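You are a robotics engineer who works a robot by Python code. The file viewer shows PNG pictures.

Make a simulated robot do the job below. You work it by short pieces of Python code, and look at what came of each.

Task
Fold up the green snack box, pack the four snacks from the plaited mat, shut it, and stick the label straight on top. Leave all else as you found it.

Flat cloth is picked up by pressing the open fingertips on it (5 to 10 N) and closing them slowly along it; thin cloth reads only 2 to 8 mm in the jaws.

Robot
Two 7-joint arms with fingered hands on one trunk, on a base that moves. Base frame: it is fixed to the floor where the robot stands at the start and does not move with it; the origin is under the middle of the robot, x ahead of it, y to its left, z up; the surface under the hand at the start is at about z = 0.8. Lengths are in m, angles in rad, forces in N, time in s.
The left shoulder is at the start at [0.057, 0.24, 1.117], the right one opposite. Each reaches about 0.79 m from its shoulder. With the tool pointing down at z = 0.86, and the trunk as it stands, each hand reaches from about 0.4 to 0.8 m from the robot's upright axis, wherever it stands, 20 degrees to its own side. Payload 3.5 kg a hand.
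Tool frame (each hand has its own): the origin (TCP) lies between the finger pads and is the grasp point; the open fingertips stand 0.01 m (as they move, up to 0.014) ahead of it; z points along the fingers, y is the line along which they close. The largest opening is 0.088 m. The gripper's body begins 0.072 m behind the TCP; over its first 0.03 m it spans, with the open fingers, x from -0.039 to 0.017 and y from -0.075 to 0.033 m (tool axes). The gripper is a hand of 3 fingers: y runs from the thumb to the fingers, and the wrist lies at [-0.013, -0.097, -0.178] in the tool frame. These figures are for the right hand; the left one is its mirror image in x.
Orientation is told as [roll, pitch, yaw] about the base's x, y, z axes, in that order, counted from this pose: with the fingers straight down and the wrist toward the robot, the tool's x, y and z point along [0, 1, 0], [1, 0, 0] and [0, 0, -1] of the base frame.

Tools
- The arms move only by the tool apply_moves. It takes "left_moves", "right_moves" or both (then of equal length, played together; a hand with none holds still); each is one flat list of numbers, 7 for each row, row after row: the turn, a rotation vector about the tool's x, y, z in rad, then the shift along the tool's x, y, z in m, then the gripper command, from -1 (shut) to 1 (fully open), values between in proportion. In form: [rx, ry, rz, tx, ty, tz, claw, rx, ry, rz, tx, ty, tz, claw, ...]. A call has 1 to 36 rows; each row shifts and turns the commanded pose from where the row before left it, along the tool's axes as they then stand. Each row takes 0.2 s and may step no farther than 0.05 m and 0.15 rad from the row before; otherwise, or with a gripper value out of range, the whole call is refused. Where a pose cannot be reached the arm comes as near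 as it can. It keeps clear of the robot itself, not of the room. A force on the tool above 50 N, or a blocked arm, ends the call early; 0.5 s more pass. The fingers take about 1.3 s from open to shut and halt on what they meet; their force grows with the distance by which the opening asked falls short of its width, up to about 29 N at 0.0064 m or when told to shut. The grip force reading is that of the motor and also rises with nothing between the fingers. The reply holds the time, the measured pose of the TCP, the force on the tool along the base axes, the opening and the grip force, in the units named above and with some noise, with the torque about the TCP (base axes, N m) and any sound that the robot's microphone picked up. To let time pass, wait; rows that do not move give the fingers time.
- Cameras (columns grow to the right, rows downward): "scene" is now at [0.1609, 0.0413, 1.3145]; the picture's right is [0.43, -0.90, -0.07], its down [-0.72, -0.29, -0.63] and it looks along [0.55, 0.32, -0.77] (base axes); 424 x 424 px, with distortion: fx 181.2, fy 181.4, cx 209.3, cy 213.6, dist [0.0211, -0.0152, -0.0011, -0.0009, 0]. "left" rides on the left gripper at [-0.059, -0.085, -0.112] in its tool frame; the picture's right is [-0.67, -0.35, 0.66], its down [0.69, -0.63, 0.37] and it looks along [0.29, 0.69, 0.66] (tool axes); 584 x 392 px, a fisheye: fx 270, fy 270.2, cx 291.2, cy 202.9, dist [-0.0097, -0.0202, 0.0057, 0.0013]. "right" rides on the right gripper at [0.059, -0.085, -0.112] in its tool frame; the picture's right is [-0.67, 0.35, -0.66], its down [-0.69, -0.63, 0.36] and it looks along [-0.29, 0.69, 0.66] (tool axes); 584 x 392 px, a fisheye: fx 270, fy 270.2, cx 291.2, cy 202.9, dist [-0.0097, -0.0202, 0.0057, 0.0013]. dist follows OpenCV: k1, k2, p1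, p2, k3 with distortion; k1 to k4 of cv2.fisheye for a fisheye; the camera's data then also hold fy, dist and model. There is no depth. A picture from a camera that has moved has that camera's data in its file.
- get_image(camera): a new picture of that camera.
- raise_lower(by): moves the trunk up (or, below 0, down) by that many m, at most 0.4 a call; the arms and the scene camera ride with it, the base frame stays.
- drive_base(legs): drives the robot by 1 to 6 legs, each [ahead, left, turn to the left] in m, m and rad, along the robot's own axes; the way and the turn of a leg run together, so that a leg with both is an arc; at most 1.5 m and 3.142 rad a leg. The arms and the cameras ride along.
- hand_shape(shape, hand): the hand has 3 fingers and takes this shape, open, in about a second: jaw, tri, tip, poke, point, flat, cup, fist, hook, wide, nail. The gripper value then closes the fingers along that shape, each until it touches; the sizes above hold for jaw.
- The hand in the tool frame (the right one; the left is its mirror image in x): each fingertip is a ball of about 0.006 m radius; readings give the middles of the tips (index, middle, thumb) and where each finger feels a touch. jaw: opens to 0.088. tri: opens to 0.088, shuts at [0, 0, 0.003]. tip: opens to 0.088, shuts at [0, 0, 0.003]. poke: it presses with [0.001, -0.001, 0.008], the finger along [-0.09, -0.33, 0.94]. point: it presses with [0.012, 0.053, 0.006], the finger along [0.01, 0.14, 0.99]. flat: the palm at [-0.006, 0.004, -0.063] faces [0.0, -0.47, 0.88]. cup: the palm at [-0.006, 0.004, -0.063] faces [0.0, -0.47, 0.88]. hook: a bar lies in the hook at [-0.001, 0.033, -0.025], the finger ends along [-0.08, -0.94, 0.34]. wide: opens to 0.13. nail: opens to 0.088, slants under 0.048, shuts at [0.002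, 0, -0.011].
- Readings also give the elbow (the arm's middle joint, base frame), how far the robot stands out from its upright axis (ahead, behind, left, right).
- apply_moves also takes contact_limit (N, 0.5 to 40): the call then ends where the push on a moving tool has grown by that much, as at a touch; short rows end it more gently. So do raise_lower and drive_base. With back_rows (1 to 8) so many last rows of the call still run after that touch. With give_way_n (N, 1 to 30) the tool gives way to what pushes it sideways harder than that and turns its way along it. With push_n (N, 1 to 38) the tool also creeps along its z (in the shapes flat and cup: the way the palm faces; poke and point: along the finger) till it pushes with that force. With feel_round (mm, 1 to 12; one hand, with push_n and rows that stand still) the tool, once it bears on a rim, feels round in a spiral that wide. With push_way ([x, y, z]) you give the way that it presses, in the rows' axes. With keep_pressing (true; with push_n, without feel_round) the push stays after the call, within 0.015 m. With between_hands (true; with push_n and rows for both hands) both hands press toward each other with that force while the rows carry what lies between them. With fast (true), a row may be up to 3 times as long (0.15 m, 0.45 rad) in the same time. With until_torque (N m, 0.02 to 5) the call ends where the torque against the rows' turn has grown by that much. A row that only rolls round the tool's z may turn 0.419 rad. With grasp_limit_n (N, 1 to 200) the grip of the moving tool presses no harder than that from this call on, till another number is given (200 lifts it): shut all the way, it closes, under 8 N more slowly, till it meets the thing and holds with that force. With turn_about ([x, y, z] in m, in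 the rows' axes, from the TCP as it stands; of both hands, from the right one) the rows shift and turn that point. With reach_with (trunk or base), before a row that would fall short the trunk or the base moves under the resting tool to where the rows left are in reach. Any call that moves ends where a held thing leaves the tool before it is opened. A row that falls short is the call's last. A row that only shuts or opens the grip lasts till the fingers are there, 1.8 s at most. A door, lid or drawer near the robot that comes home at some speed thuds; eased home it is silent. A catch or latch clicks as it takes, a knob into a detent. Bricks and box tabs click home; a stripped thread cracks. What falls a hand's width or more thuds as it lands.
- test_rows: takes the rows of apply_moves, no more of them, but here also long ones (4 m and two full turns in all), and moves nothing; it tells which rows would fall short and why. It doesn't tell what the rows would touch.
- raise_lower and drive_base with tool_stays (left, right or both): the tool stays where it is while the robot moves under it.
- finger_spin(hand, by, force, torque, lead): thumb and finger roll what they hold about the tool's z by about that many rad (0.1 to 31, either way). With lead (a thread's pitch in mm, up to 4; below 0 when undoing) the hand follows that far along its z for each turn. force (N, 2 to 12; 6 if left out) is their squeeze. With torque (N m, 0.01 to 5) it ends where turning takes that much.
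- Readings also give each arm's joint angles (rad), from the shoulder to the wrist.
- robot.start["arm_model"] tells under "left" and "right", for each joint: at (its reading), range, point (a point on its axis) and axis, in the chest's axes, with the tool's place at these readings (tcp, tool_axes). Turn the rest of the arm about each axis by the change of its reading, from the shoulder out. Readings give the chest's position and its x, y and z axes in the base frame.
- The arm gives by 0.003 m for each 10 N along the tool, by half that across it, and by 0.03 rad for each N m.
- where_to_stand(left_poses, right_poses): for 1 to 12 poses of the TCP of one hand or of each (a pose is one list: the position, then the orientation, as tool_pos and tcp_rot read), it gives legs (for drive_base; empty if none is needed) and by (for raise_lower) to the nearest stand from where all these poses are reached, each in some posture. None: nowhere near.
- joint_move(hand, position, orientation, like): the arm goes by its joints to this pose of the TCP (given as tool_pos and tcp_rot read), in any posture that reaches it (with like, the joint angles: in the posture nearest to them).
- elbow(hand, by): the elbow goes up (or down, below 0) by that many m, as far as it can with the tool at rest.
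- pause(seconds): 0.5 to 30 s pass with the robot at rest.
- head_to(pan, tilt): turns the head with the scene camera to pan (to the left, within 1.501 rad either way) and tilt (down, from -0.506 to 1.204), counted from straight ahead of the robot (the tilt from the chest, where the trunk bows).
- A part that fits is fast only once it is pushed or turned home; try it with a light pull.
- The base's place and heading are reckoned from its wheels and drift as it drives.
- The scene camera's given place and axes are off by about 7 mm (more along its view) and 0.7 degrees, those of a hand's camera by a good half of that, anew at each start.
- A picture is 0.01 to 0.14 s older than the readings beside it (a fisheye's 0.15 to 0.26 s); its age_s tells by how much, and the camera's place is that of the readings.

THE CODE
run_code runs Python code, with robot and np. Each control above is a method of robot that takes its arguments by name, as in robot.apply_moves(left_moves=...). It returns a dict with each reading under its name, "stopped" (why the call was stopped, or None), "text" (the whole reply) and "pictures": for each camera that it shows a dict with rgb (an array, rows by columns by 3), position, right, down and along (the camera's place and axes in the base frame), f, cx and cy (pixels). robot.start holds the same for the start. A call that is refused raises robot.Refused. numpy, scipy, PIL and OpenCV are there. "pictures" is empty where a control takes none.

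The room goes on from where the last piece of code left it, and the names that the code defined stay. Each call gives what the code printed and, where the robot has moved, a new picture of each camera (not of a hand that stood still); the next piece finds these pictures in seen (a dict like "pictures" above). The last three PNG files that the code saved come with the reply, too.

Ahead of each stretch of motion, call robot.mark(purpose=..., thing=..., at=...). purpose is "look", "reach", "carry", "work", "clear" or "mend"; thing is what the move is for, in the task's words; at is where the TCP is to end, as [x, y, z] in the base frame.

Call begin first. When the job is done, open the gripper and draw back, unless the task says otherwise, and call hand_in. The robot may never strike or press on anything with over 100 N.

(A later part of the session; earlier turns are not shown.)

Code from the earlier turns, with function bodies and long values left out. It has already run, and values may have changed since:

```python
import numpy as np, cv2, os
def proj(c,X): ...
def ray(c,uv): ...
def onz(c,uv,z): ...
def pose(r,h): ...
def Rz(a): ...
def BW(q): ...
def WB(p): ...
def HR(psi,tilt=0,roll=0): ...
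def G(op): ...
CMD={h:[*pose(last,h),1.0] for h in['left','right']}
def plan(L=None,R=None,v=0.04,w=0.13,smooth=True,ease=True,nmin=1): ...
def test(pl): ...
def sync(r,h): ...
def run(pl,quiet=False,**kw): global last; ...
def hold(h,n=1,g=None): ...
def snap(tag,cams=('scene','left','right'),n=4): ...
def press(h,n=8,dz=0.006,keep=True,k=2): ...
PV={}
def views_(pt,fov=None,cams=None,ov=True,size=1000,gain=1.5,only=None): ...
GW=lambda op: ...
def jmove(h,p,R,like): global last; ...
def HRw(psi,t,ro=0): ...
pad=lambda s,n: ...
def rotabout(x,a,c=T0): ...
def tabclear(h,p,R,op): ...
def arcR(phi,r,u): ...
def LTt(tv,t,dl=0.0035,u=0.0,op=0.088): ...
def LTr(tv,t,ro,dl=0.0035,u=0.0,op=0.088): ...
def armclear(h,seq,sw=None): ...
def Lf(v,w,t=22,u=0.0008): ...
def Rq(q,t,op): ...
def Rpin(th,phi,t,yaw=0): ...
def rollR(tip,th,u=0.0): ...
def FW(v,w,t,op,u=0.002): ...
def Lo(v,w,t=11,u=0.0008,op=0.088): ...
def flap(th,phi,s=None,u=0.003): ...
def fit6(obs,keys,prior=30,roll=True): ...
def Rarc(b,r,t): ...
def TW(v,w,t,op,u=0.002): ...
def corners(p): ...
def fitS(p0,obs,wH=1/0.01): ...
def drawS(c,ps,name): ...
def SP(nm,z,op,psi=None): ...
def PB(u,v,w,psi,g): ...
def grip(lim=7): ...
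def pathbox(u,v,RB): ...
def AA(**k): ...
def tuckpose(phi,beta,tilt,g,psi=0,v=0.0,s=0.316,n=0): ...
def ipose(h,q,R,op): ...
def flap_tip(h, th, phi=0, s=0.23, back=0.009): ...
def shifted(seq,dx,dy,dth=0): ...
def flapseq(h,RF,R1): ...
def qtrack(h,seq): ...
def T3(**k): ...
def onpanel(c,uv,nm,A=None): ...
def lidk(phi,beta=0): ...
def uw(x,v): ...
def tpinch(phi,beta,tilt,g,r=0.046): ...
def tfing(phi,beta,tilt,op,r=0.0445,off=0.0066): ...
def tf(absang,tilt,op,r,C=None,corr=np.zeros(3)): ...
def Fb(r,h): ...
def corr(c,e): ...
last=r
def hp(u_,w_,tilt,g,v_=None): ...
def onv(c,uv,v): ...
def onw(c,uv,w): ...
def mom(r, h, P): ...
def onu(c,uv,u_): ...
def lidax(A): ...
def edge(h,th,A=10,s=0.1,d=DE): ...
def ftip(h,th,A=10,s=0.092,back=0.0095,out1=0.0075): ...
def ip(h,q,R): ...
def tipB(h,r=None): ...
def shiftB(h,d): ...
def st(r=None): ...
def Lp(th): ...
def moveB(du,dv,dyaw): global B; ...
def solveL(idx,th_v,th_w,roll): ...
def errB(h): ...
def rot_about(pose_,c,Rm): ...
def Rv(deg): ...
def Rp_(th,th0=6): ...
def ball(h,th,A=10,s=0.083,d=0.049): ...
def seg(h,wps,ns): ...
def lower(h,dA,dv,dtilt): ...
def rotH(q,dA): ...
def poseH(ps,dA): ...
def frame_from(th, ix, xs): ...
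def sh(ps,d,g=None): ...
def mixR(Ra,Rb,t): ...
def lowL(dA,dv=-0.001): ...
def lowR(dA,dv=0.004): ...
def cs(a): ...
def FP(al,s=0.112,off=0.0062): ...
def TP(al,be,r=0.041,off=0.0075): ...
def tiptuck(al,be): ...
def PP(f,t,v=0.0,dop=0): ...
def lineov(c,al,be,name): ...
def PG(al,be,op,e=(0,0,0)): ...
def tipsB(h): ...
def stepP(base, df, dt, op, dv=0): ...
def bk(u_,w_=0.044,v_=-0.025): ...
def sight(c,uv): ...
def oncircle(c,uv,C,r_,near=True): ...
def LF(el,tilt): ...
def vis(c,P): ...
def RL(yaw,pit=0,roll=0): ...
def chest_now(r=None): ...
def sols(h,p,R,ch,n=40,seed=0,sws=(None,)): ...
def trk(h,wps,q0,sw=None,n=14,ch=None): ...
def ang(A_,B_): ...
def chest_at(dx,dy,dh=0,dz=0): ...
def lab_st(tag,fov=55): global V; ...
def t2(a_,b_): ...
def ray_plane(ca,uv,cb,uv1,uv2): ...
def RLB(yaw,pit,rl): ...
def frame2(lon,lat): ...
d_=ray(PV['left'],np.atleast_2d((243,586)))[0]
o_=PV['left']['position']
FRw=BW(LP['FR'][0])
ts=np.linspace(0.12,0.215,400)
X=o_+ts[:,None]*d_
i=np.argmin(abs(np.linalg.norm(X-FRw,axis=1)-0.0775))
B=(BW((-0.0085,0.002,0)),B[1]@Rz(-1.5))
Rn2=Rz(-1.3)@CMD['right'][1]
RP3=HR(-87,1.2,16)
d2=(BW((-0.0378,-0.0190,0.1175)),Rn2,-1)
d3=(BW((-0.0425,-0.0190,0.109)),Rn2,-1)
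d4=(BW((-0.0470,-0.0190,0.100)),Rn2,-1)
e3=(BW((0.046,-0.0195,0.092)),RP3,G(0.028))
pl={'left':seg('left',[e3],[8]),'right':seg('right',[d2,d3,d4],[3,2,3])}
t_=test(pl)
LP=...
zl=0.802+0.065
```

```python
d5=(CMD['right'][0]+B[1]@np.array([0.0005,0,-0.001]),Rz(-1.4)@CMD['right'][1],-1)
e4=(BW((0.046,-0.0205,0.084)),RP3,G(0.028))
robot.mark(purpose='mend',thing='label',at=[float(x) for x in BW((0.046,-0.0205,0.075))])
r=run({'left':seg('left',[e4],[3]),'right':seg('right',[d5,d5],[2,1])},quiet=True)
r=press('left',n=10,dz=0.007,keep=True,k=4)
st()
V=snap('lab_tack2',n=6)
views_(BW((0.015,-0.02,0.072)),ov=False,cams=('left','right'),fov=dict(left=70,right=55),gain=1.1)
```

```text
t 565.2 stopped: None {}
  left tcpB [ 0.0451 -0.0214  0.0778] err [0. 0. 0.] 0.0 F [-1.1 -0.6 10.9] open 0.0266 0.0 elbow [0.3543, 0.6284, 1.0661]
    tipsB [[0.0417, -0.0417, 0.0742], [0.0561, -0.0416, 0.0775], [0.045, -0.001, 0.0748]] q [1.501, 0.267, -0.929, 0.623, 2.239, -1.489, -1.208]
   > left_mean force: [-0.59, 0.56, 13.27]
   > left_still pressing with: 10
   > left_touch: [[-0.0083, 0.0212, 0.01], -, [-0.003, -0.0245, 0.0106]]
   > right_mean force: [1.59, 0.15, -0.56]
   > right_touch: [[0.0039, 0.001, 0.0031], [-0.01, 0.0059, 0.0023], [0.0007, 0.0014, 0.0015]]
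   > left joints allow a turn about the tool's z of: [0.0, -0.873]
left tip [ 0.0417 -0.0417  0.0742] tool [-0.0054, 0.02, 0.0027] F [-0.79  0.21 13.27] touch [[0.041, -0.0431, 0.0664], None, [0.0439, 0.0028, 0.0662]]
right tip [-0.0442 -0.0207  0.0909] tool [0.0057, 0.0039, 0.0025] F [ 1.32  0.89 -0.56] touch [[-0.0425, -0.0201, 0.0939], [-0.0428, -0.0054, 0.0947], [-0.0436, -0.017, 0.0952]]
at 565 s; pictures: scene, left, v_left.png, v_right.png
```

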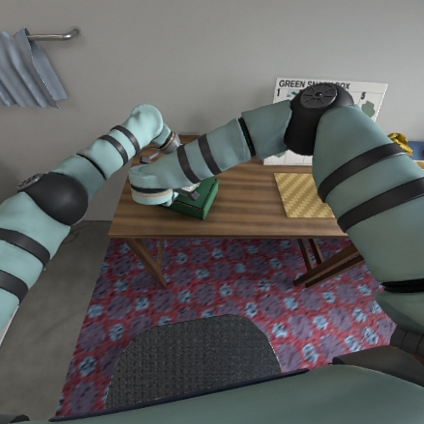

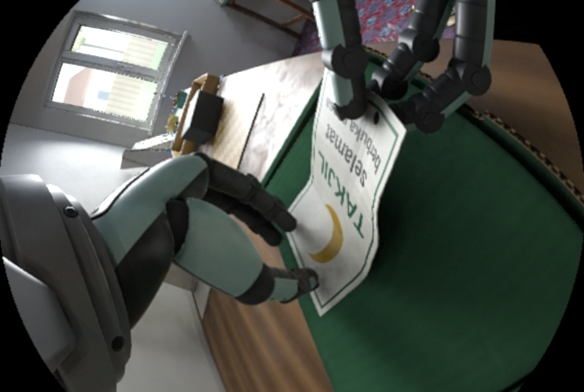

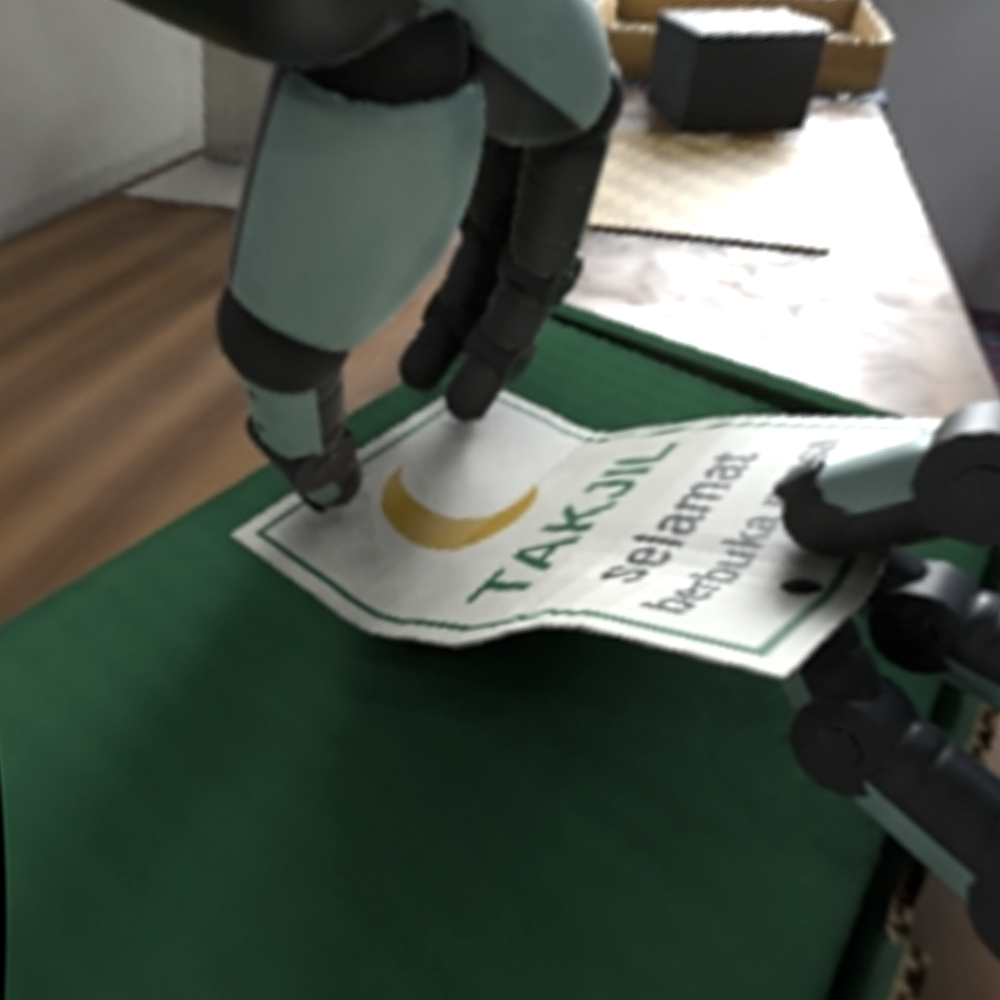

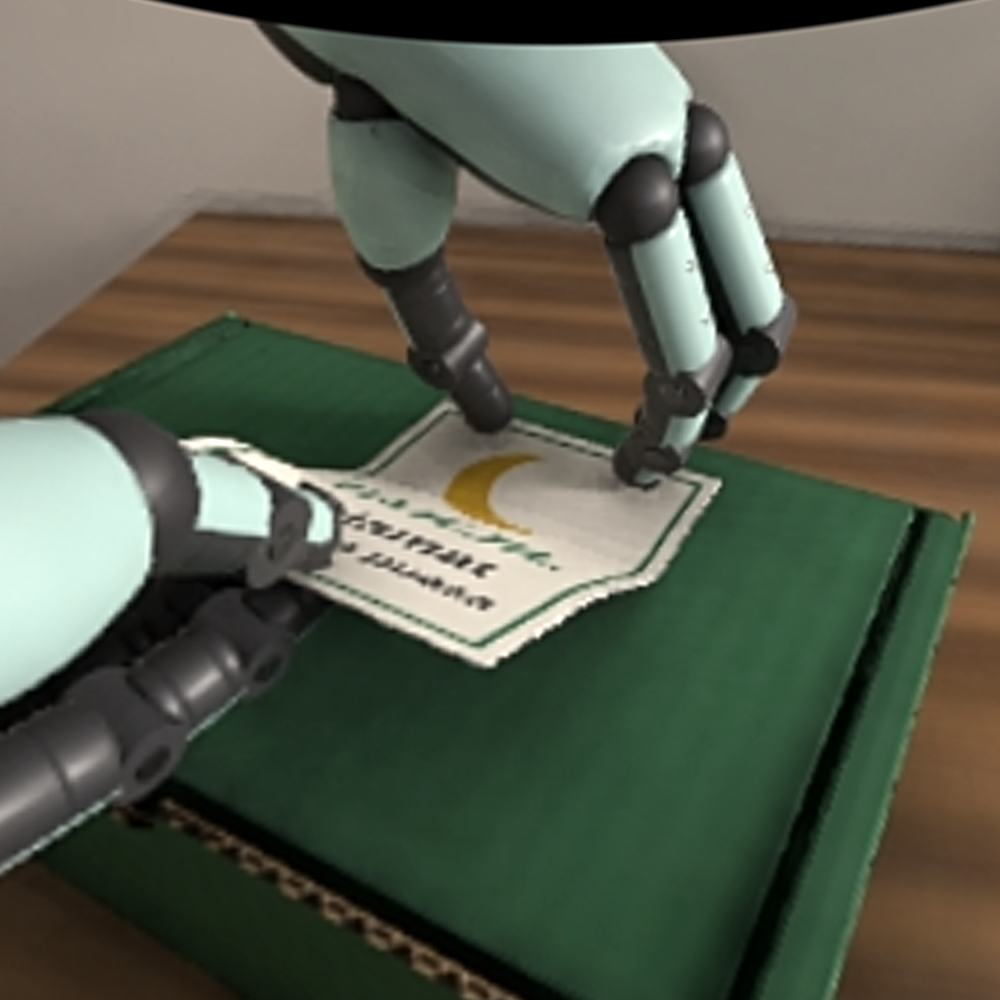

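```python
zl=0.802+0.0658
for c_,uvs in (('right',[(250,319),(420,369),(730,455),(912,510),(447,402),(722,480),(655,583),(357,468)]),('left',[(2,622),(265,465),(400,385),(231,536),(365,632),(508,391),(605,434)])):
    print(c_,np.round(WB(onz(PV[c_],uvs,zl)),4)[:,:2].tolist())
robot.mark(purpose='clear',thing='label',at=[float(x) for x in CMD['right'][0]])
r=run({'right':hold('right',3,GW(0.026))})
st();print(r['right_fingertips'])
V=snap('lab_open2',n=6)
views_(BW((0.0,-0.02,0.072)),ov=False,cams=('left','right'),fov=dict(left=80,right=55),gain=1.1)
```

```text
right [[0.0684, 0.0989], [0.0667, 0.0353], [0.0665, -0.054], [0.0646, -0.0963], [0.0546, 0.0188], [0.0552, -0.056], [0.0131, -0.0567], [0.0173, 0.0201]]
left [[0.0694, 0.0555], [0.0687, -0.0022], [0.0679, -0.0453], [0.0555, 0.0166], [0.0165, 0.017], [0.0439, -0.0604], [0.0142, -0.0598]]
t 567.3 stopped: None {}
  right tcpB [-0.0446 -0.017   0.0975] err [ 2.6  0.8 -1.5] 0.008 F [ 0.2 -0.1  0.2] open 0.0262 0.0 elbow [0.3607, 0.2198, 1.1839]
    tipsB [[-0.0482, -0.0143, 0.0779], [-0.0466, -0.0006, 0.0801], [-0.0351, -0.0241, 0.1132]] q [1.916, 0.396, -1.766, 1.634, -2.485, 1.482, 2.152]
   > left_mean force: [-0.63, 0.79, 10.06]
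   > left_still pressing with: 10
   > left_touch: [[-0.0089, 0.0221, 0.0101], -, -]
   > right_mean force: [0.21, -0.49, -0.09]
   > right_touch: [-, [-0.0101, 0.0169, 0.0038], -]
   > right joints allow a turn about the tool's z of: [0.524, -0.524]
left tip [ 0.0405 -0.0423  0.073 ] tool [-0.0066, 0.0211, 0.0025] F [-0.93  0.39 10.06] touch [[0.0405, -0.0435, 0.0651], None, None]
right tip [-0.0482 -0.0143  0.0779] tool [0.0048, 0.0192, 0.0037] F [ 0.42 -0.33 -0.09] touch [None, [-0.0451, -0.0014, 0.085], None]
[[0.0048, 0.0192, 0.0037], [-0.0089, 0.0219, 0.0042], [-0.0003, -0.0194, 0.0032]]
at 567 s; pictures: scene, right, v_left.png, v_right.png
```

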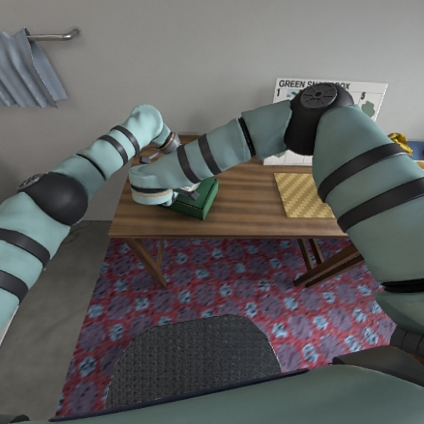

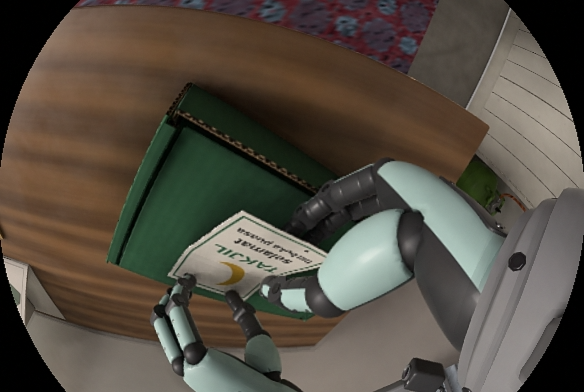

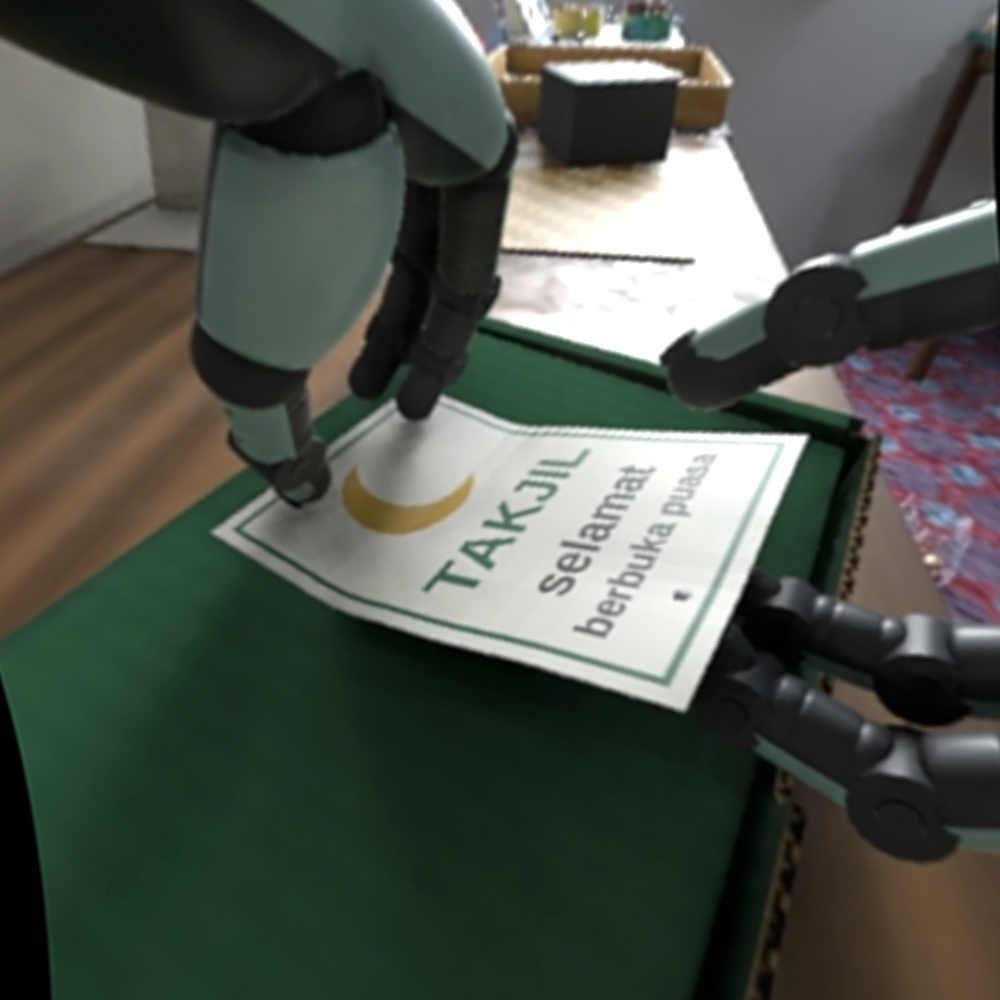

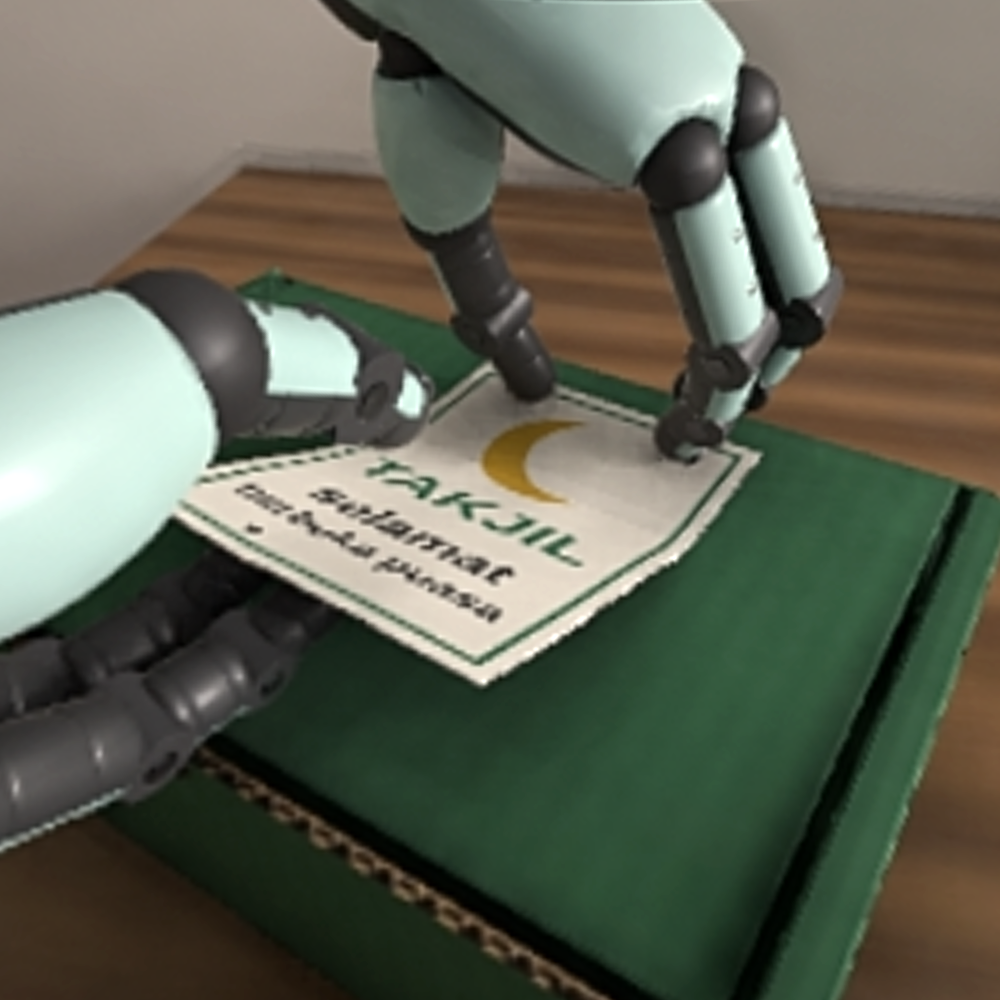

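```python
robot.mark(purpose='work',thing='label',at=[float(x) for x in CMD['left'][0]])
r=press('left',n=15,dz=0.0,keep=True,k=2)
sync(last,'right');ps=tuple(CMD['right'])
o1=sh(ps,(-0.010,-0.001,0.0))
robot.mark(purpose='clear',thing='label',at=[float(x) for x in o1[0]])
r=run({'right':seg('right',[o1],[5])+[o1,o1]},contact_limit=4)
st();print(r['right_fingertips'])
V=snap('lab_rel2',n=6)
views_(BW((0.0,-0.02,0.072)),ov=False,cams=('left','right'),fov=dict(left=80,right=55),gain=1.1)
```

```text
t 568.4 stopped: None {}
  left tcpB [ 0.044  -0.0212  0.0758] err [0. 0. 0.] 0.0 F [-4.8 -0.4 15.2] open 0.0279 0.1 elbow [0.3544, 0.6286, 1.0682]
    tipsB [[0.0409, -0.0419, 0.0717], [0.055, -0.0415, 0.0756], [0.0438, -0.0005, 0.0727]] q [1.501, 0.26, -0.922, 0.606, 2.244, -1.496, -1.218]
   > left_mean force: [-3.15, 1.89, 13.3]
   > left_still pressing with: 15
   > left_touch: [[-0.0083, 0.021, 0.0107], -, [-0.0027, -0.0243, 0.0103]]
   > right_mean force: [0.55, -0.31, -0.24]
   > left joints allow a turn about the tool's z of: [0.0, -0.873]
t 570.9 stopped: None {}
  right tcpB [-0.0551 -0.0174  0.0993] err [ 2.   0.9 -0.1] 0.0 F [-0.2  0.5 -0.2] open 0.0256 0.1 elbow [0.3591, 0.2248, 1.1848]
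    tipsB [[-0.0587, -0.0147, 0.0797], [-0.057, -0.002, 0.0845], [-0.0456, -0.0245, 0.115]] q [1.922, 0.384, -1.765, 1.651, -2.492, 1.499, 2.169]
   > left_mean force: [-1.42, 0.34, 15.06]
   > left_still pressing with: 15
   > left_touch: [[-0.0084, 0.0215, 0.0093], -, [-0.0031, -0.0233, 0.0093]]
   > right_mean force: [-0.09, 0.22, -0.01]
   > right joints allow a turn about the tool's z of: [0.524, -0.524]
left tip [ 0.0407 -0.0422  0.073 ] tool [-0.0052, 0.0203, 0.0034] F [-1.41 -0.38 15.06] touch [[0.0394, -0.0436, 0.0665], None, [0.0423, 0.0014, 0.0666]]
right tip [-0.0587 -0.0147  0.0797] tool [0.0048, 0.0192, 0.0037] F [-0.18  0.15 -0.01] touch []
[[0.0048, 0.0192, 0.0037], [-0.0089, 0.0192, 0.0034], [-0.0003, -0.0194, 0.0032]]
at 571 s; pictures: scene, right, v_left.png, v_right.png
```

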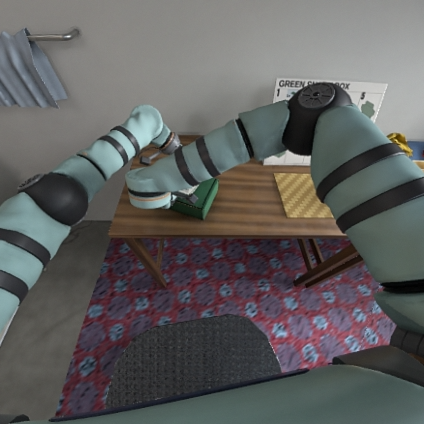

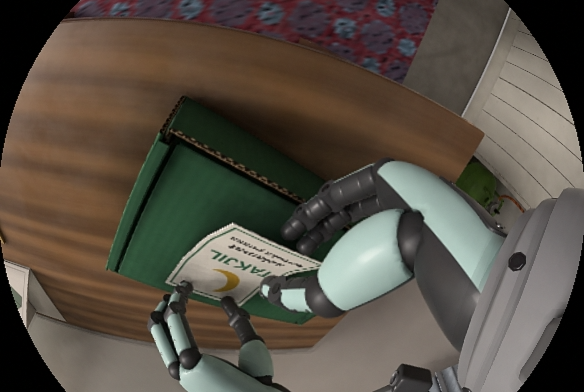

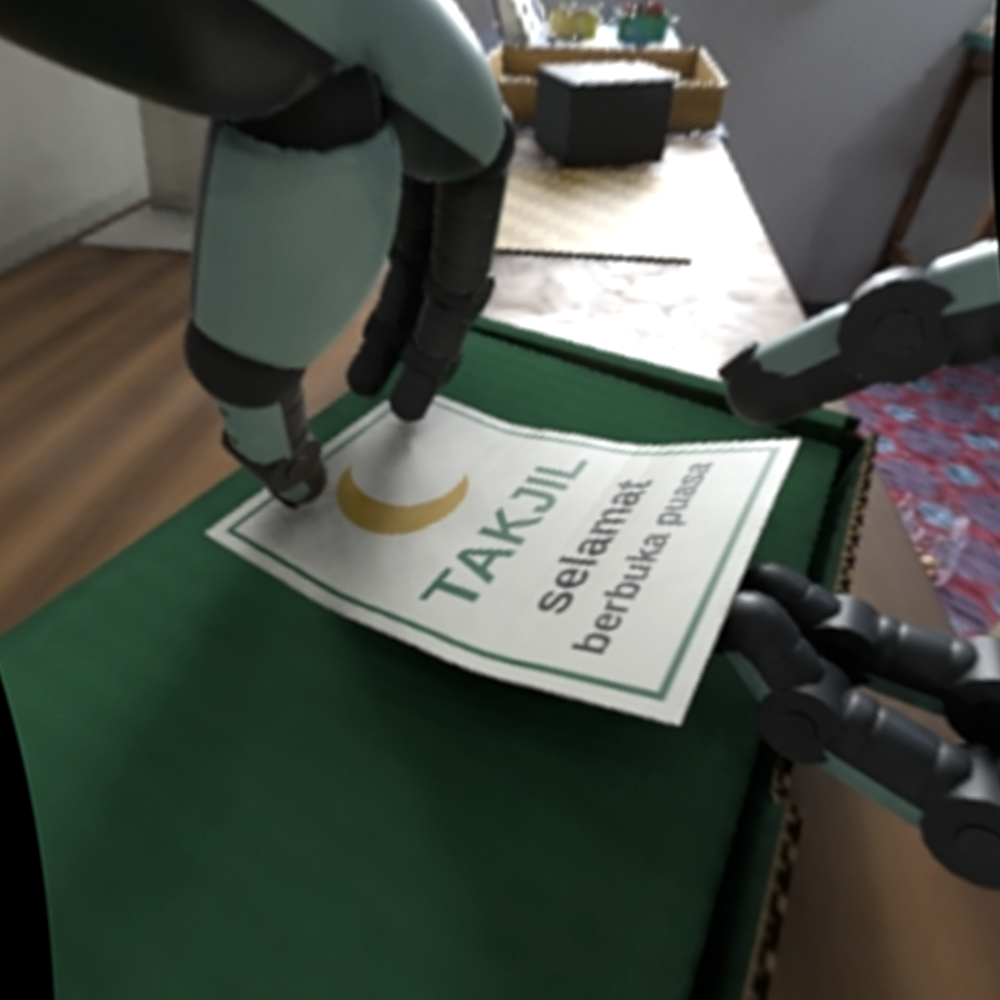

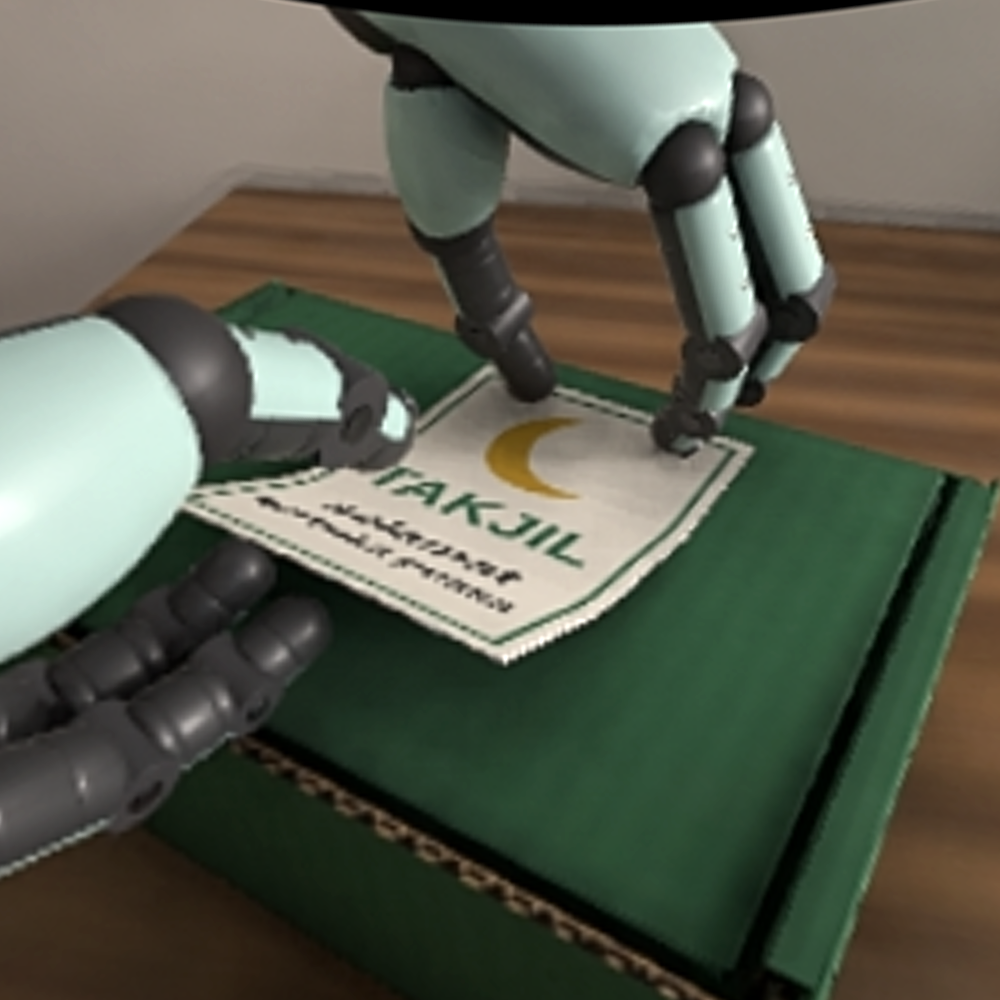

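```python
ps=tuple(CMD['right'])
o2=(BW((-0.074,-0.026,0.102)),ps[1],ps[2])
Rrest=RL(25,22)
o3=(BW((-0.095,-0.09,0.118)),mixR(ps[1],Rrest,0.35),ps[2])
o4=(np.array([0.45,0.21,0.945]),Rrest,ps[2])
pl=plan(R=[o2,o3,o4],v=0.03,w=0.12);print(len(pl['right']));t_=test(pl)
if 'short' not in t_['text']:
    robot.mark(purpose='clear',thing='label',at=[float(x) for x in o4[0]])
    r=run(pl)
    st()
    V=snap('lab_free',n=6)
    views_(BW((0.0,-0.02,0.07)),ov=False,fov=dict(left=80,right=35,scene=30),gain=1.1)
```

```text
13
every row is in reach
right fingertips at the last pose, as now bent (base frame): [[0.45, 0.204, 0.925], [0.443, 0.216, 0.925], [0.46, 0.214, 0.961]]
t 574.6 stopped: None {}
  right tcpB [-0.0011 -0.2477  0.1421] err [ 0.9  0.4 -0.9] 0.002 F [ 0.6 -0.3  0.1] open 0.0256 0.0 elbow [0.2108, -0.0502, 1.2455]
    tipsB [[0.0006, -0.2536, 0.1229], [-0.0106, -0.2457, 0.123], [0.0047, -0.2392, 0.1589]] q [2.058, 1.48, -2.129, 2.386, -2.358, 0.822, 0.932]
   > left_still pressing with: 15
   > left_touch: [[-0.0089, 0.02, 0.0097], -, [-0.0036, -0.0239, 0.0092]]
   > right joints allow a turn about the tool's z of: [6.283, -0.524]
left tip [ 0.0424 -0.0413  0.072 ] tool [-0.0054, 0.0192, 0.0039] F [-2.29  0.23 14.8 ] touch [[0.0408, -0.0424, 0.0655], None, [0.0437, 0.0017, 0.0662]]
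right tip [ 0.0006 -0.2536  0.1229] tool [0.0048, 0.0192, 0.0037] F [ 0.64 -0.34  0.1 ] touch []
at 575 s; pictures: scene, right, v_scene.png, v_left.png, v_right.png
```

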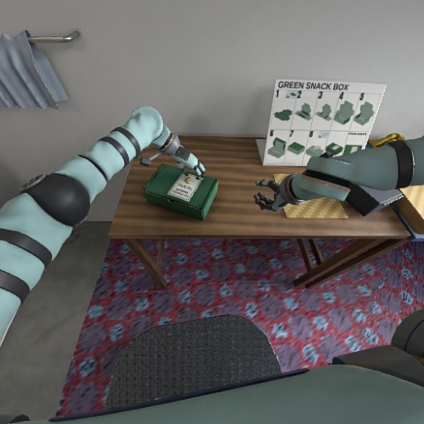

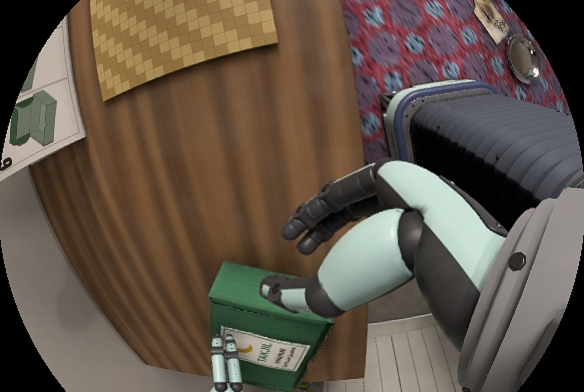

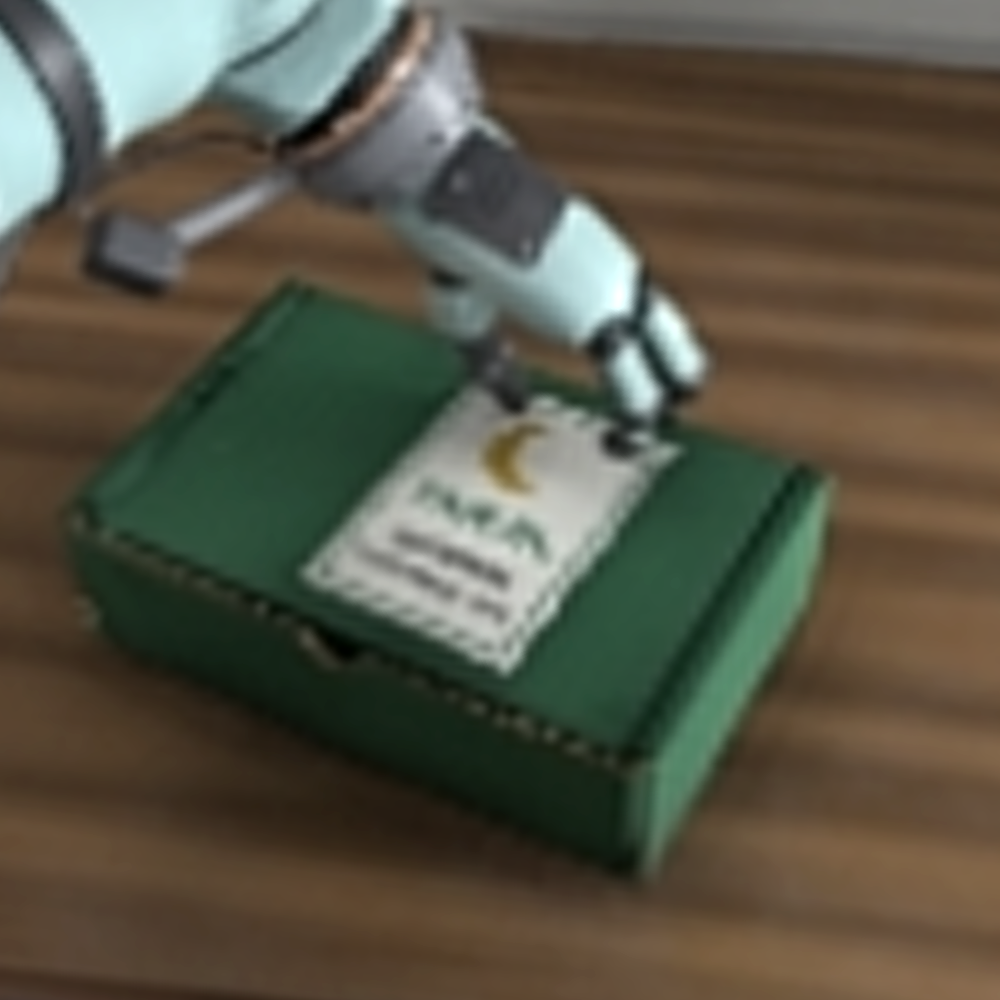

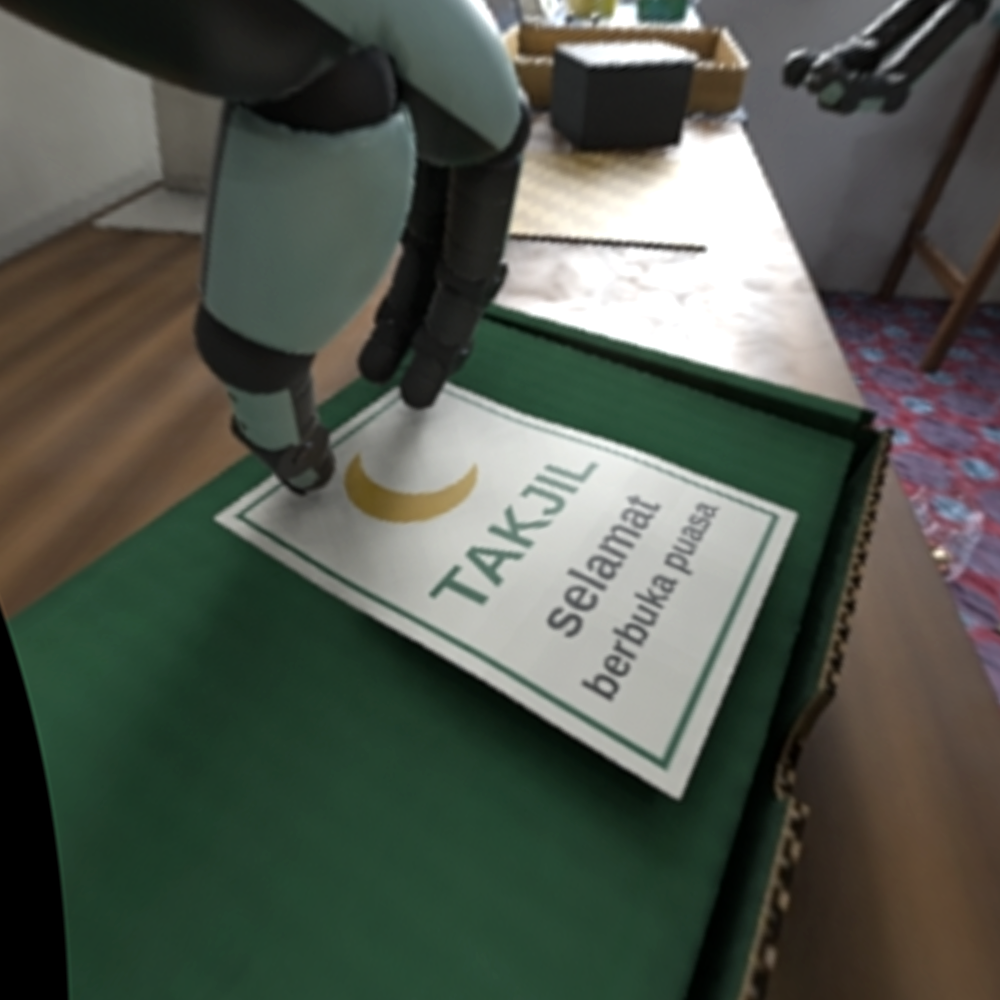

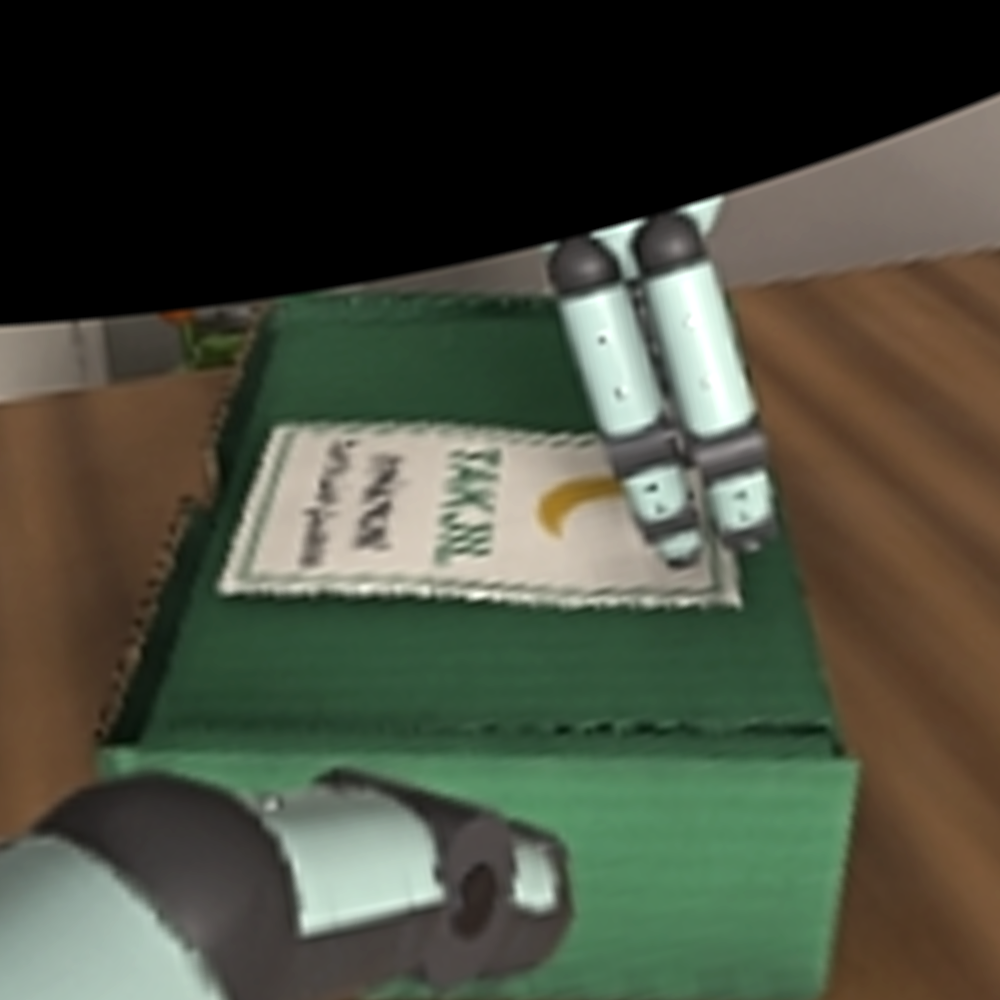

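```python
LP=dict(NL=T3(left=(680,799),right=(279,421)),NR=T3(left=(798,513),right=(218,595)),tip=T3(left=(476,464),right=(556,541)),Lend=T3(left=(597,462),right=(437,566)),Tfoot=T3(left=(478,602),right=(448,452)))
for k,v_ in LP.items(): print(k,v_)
zl=0.802+0.0655
for c_,uvs in (('right',[(742,606),(218,595),(279,421),(600,438),(150,735),(835,725),(262,370)]),('left',[(214,518),(680,799),(798,513),(452,384),(10,618),(245,458),(352,380),(690,995),(855,440),(490,317)])):
    print(c_,np.round(WB(onz(PV[c_],uvs,zl)),4)[:,:2].tolist())
```

```text
NL (array([-0.0577,  0.0207,  0.069 ]), array([1.0393, 0.5697]))
NR (array([-0.0602, -0.0559,  0.0666]), array([2.9514, 2.8675]))
tip (array([ 0.0136, -0.0313,  0.0662]), array([2.1796, 2.4057]))
Lend (array([-0.0131, -0.0459,  0.0683]), array([1.9156, 2.144 ]))
Tfoot (array([-0.0123,  0.006 ,  0.0689]), array([6.3925, 5.0364]))
right [[0.0531, -0.0565], [-0.0613, -0.0542], [-0.059, 0.0272], [0.0252, 0.0193], [-0.0663, -0.1023], [0.0666, -0.097], [-0.0679, 0.0575]]
left [[0.0562, 0.0163], [-0.0578, 0.0192], [-0.0597, -0.0571], [0.0412, -0.0592], [0.0681, 0.0565], [0.0672, -0.0025], [0.0684, -0.045], [-0.0671, 0.0417], [-0.0667, -0.0939], [0.0543, -0.1012]]
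at 575 s; pictures: none, as the robot has not moved
```

```python
def dab(u_,v_,op,n_=8,up=0.088,rows_=(2,3)):
    ps=tuple(CMD['left']);q_=WB(ps[0])
    a_=(BW((q_[0],q_[1],up)),ps[1],ps[2]);b_=(BW((u_,v_,up-0.001)),RP3,G(op))
    sq=seg('left',[a_,b_],list(rows_));sq=[(x,y,G(op) if i>=rows_[0]-1 else ps[2]) for i,(x,y,_) in enumerate(sq)]
    robot.mark(purpose='work',thing='label',at=[float(x) for x in BW((u_,v_,0.075))])
    r=run({'left':sq},quiet=True)
    r=press('left',n=n_,dz=0.009,keep=False,k=3) 
    p,R=pose(r,'left');print('   touch',[None if t is None else WB(p+R@np.array(t)).round(4).tolist() for t in (r.get('left_touch') or [])])
    return r
sync(last,'left')
r=dab(0.034,-0.0205,0.003,rows_=(2,3))
r=dab(-0.002,-0.0195,0.003)
V=snap('dab2',n=4)
views_(BW((0.0,-0.02,0.066)),ov=False,cams=('left','right'),fov=dict(left=80,right=35),gain=1.1)
```

```text
t 577.4 stopped: None {}
  left tcpB [ 0.033  -0.0228  0.0752] err [0. 0. 0.] 0.0 F [ 1.8 -0.2 10.6] open 0.005 0.2 elbow [0.3527, 0.6507, 1.0596]
    tipsB [[0.0294, -0.0292, 0.0717], [0.0424, -0.0291, 0.0748], [0.0332, -0.0153, 0.0729]] q [1.45, 0.323, -0.922, 0.761, 2.203, -1.477, -1.145]
   > left_mean force: [1.28, -1.8, 12.82]
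   > left_touch: [[-0.0075, 0.0064, 0.0096], -, -]
   > right_mean force: [-0.04, 0.05, -0.27]
   > left joints allow a turn about the tool's z of: [0.175, -3.491]
   touch [[0.0287, -0.0297, 0.064], None, None]
t 580.7 stopped: None {}
  left tcpB [-0.0025 -0.016   0.0746] err [0. 0. 0.] 0.0 F [ 1.9 -0.6  7.9] open 0.0054 0.0 elbow [0.3453, 0.7006, 1.0461]
    tipsB [[-0.0063, -0.0236, 0.0702], [0.0069, -0.0223, 0.0742], [-0.0024, -0.0079, 0.073]] q [1.354, 0.464, -0.929, 1.063, 2.162, -1.44, -1.023]
   > left_mean force: [-0.79, -1.62, 9.56]
   > left_touch: [[-0.0087, 0.007, 0.0088], -, -]
   > right_mean force: [-0.15, -0.02, 0.22]
   > left joints allow a turn about the tool's z of: [0.698, -3.142]
   touch [[-0.0082, -0.0235, 0.0639], None, None]
at 581 s; pictures: scene, left, v_left.png, v_right.png
```

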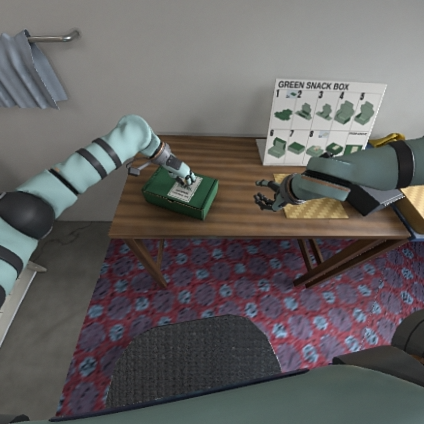

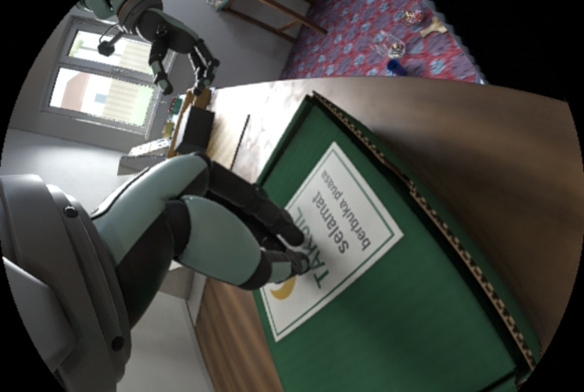

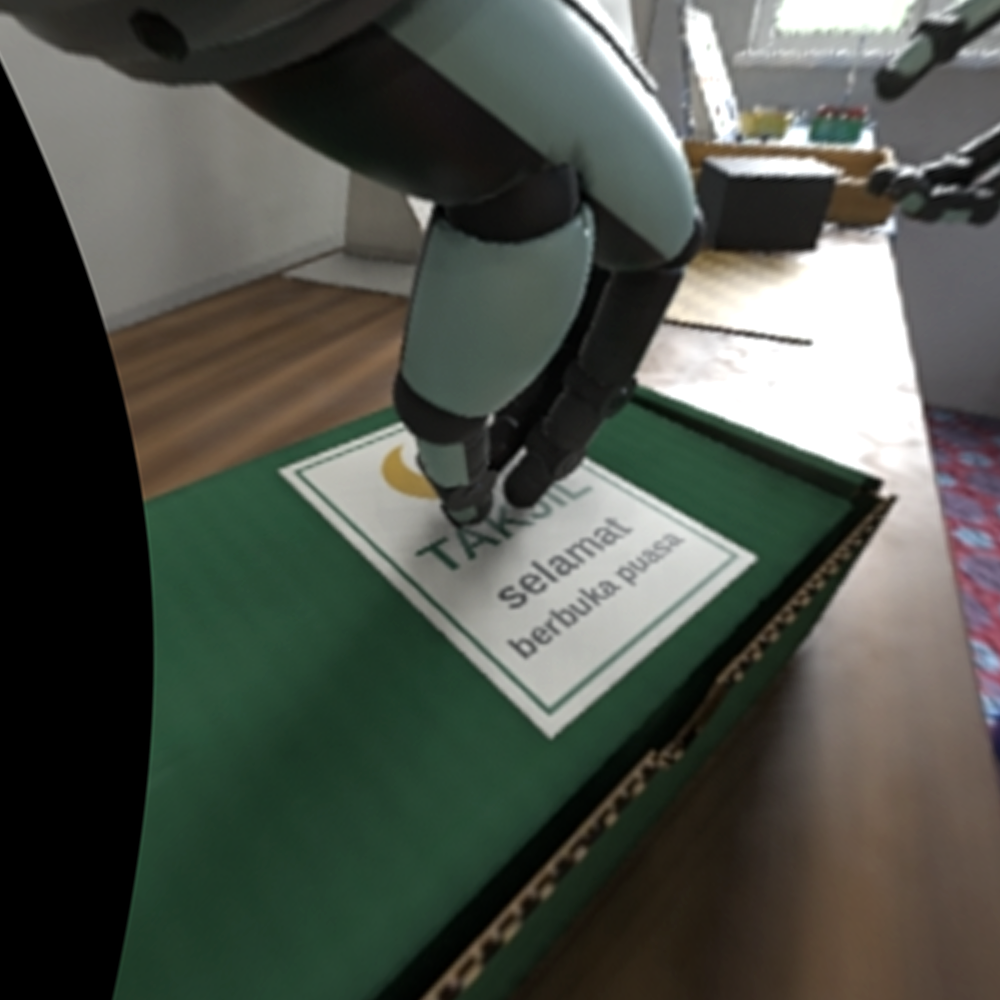

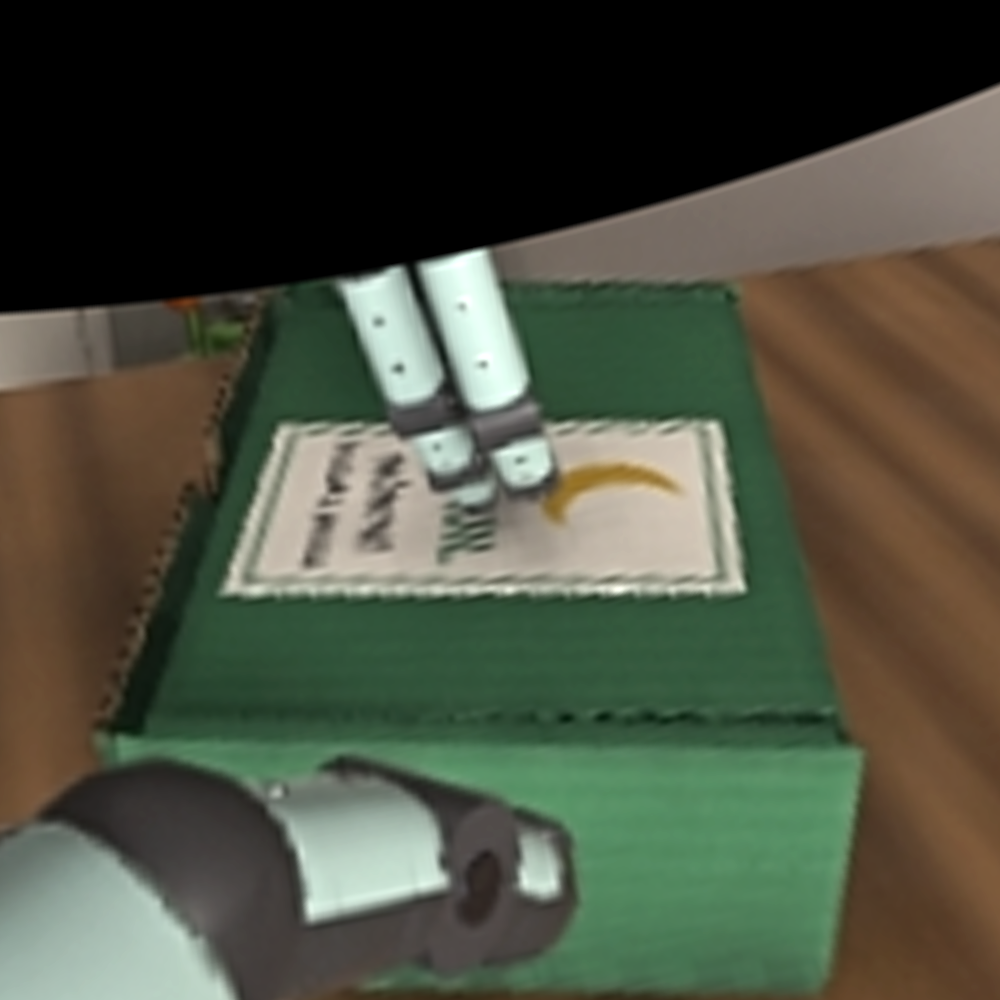

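```python
r=dab(-0.040,-0.0175,0.003,n_=8,up=0.087)
RP3=HR(-87,2.0,16)
r=dab(-0.044,-0.0195,0.044,n_=12,up=0.087,rows_=(2,4))
r=dab(-0.001,-0.0195,0.044,n_=12,up=0.087)
V=snap('dab5',n=4)
views_(BW((0.0,-0.02,0.066)),ov=False,cams=('left','right'),fov=dict(left=80,right=35),gain=1.1)
```

```text
t 583.4 stopped: None {}
  left tcpB [-0.0416 -0.0164  0.0737] err [0. 0. 0.] 0.0 F [-2.  -2.1  8.7] open 0.0049 0.0 elbow [0.3302, 0.7411, 1.0348]
    tipsB [[-0.0449, -0.0235, 0.0698], [-0.0322, -0.0228, 0.0733], [-0.0414, -0.0084, 0.0721]] q [1.274, 0.581, -0.93, 1.318, 2.119, -1.401, -0.927]
   > left_mean force: [-1.12, -1.26, 8.6]
   > left_touch: [[-0.0078, 0.0069, 0.0087], -, -]
   > right_mean force: [-0.41, 0.09, 0.12]
   > left joints allow a turn about the tool's z of: [3.142, -2.967]
   touch [[-0.0464, -0.0237, 0.0633], None, None]
t 586.0 stopped: None {}
  left tcpB [-0.0432 -0.0183  0.0731] err [0. 0. 0.] 0.0 F [-0.9  0.9 14.4] open 0.0444 0.0 elbow [0.3293, 0.7447, 1.0292]
    tipsB [[-0.0452, -0.0463, 0.0692], [-0.0319, -0.0458, 0.0737], [-0.0437, 0.0104, 0.0708]] q [1.258, 0.588, -0.922, 1.344, 2.101, -1.382, -0.915]
   > left_mean force: [-0.42, 1.11, 14.31]
   > left_touch: [[-0.0081, 0.0294, 0.0091], -, [-0.0023, -0.0333, 0.0084]]
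   > right_mean force: [-0.09, -0.12, 0.28]
   > left joints allow a turn about the tool's z of: [3.316, -2.967]
   touch [[-0.0469, -0.0482, 0.0628], None, [-0.0446, 0.0147, 0.0635]]
t 588.8 stopped: None {}
  left tcpB [-0.0008 -0.0188  0.0738] err [0. 0. 0.] 0.0 F [-1.8 -0.1 12.6] open 0.0443 0.0 elbow [0.3435, 0.696, 1.0435]
    tipsB [[-0.0035, -0.0472, 0.0702], [0.0103, -0.0463, 0.0743], [-0.0013, 0.0092, 0.0715]] q [1.353, 0.443, -0.908, 1.038, 2.159, -1.464, -1.021]
   > left_mean force: [-1.4, 1.37, 15.69]
   > left_touch: [[-0.0084, 0.0299, 0.0087], -, [-0.0018, -0.0312, 0.0088]]
   > right_mean force: [0.23, 0.25, 0.22]
   > left joints allow a turn about the tool's z of: [0.698, -3.142]
   touch [[-0.0053, -0.0492, 0.064], None, [-0.0015, 0.0122, 0.064]]
at 589 s; pictures: scene, left, v_left.png, v_right.png
```

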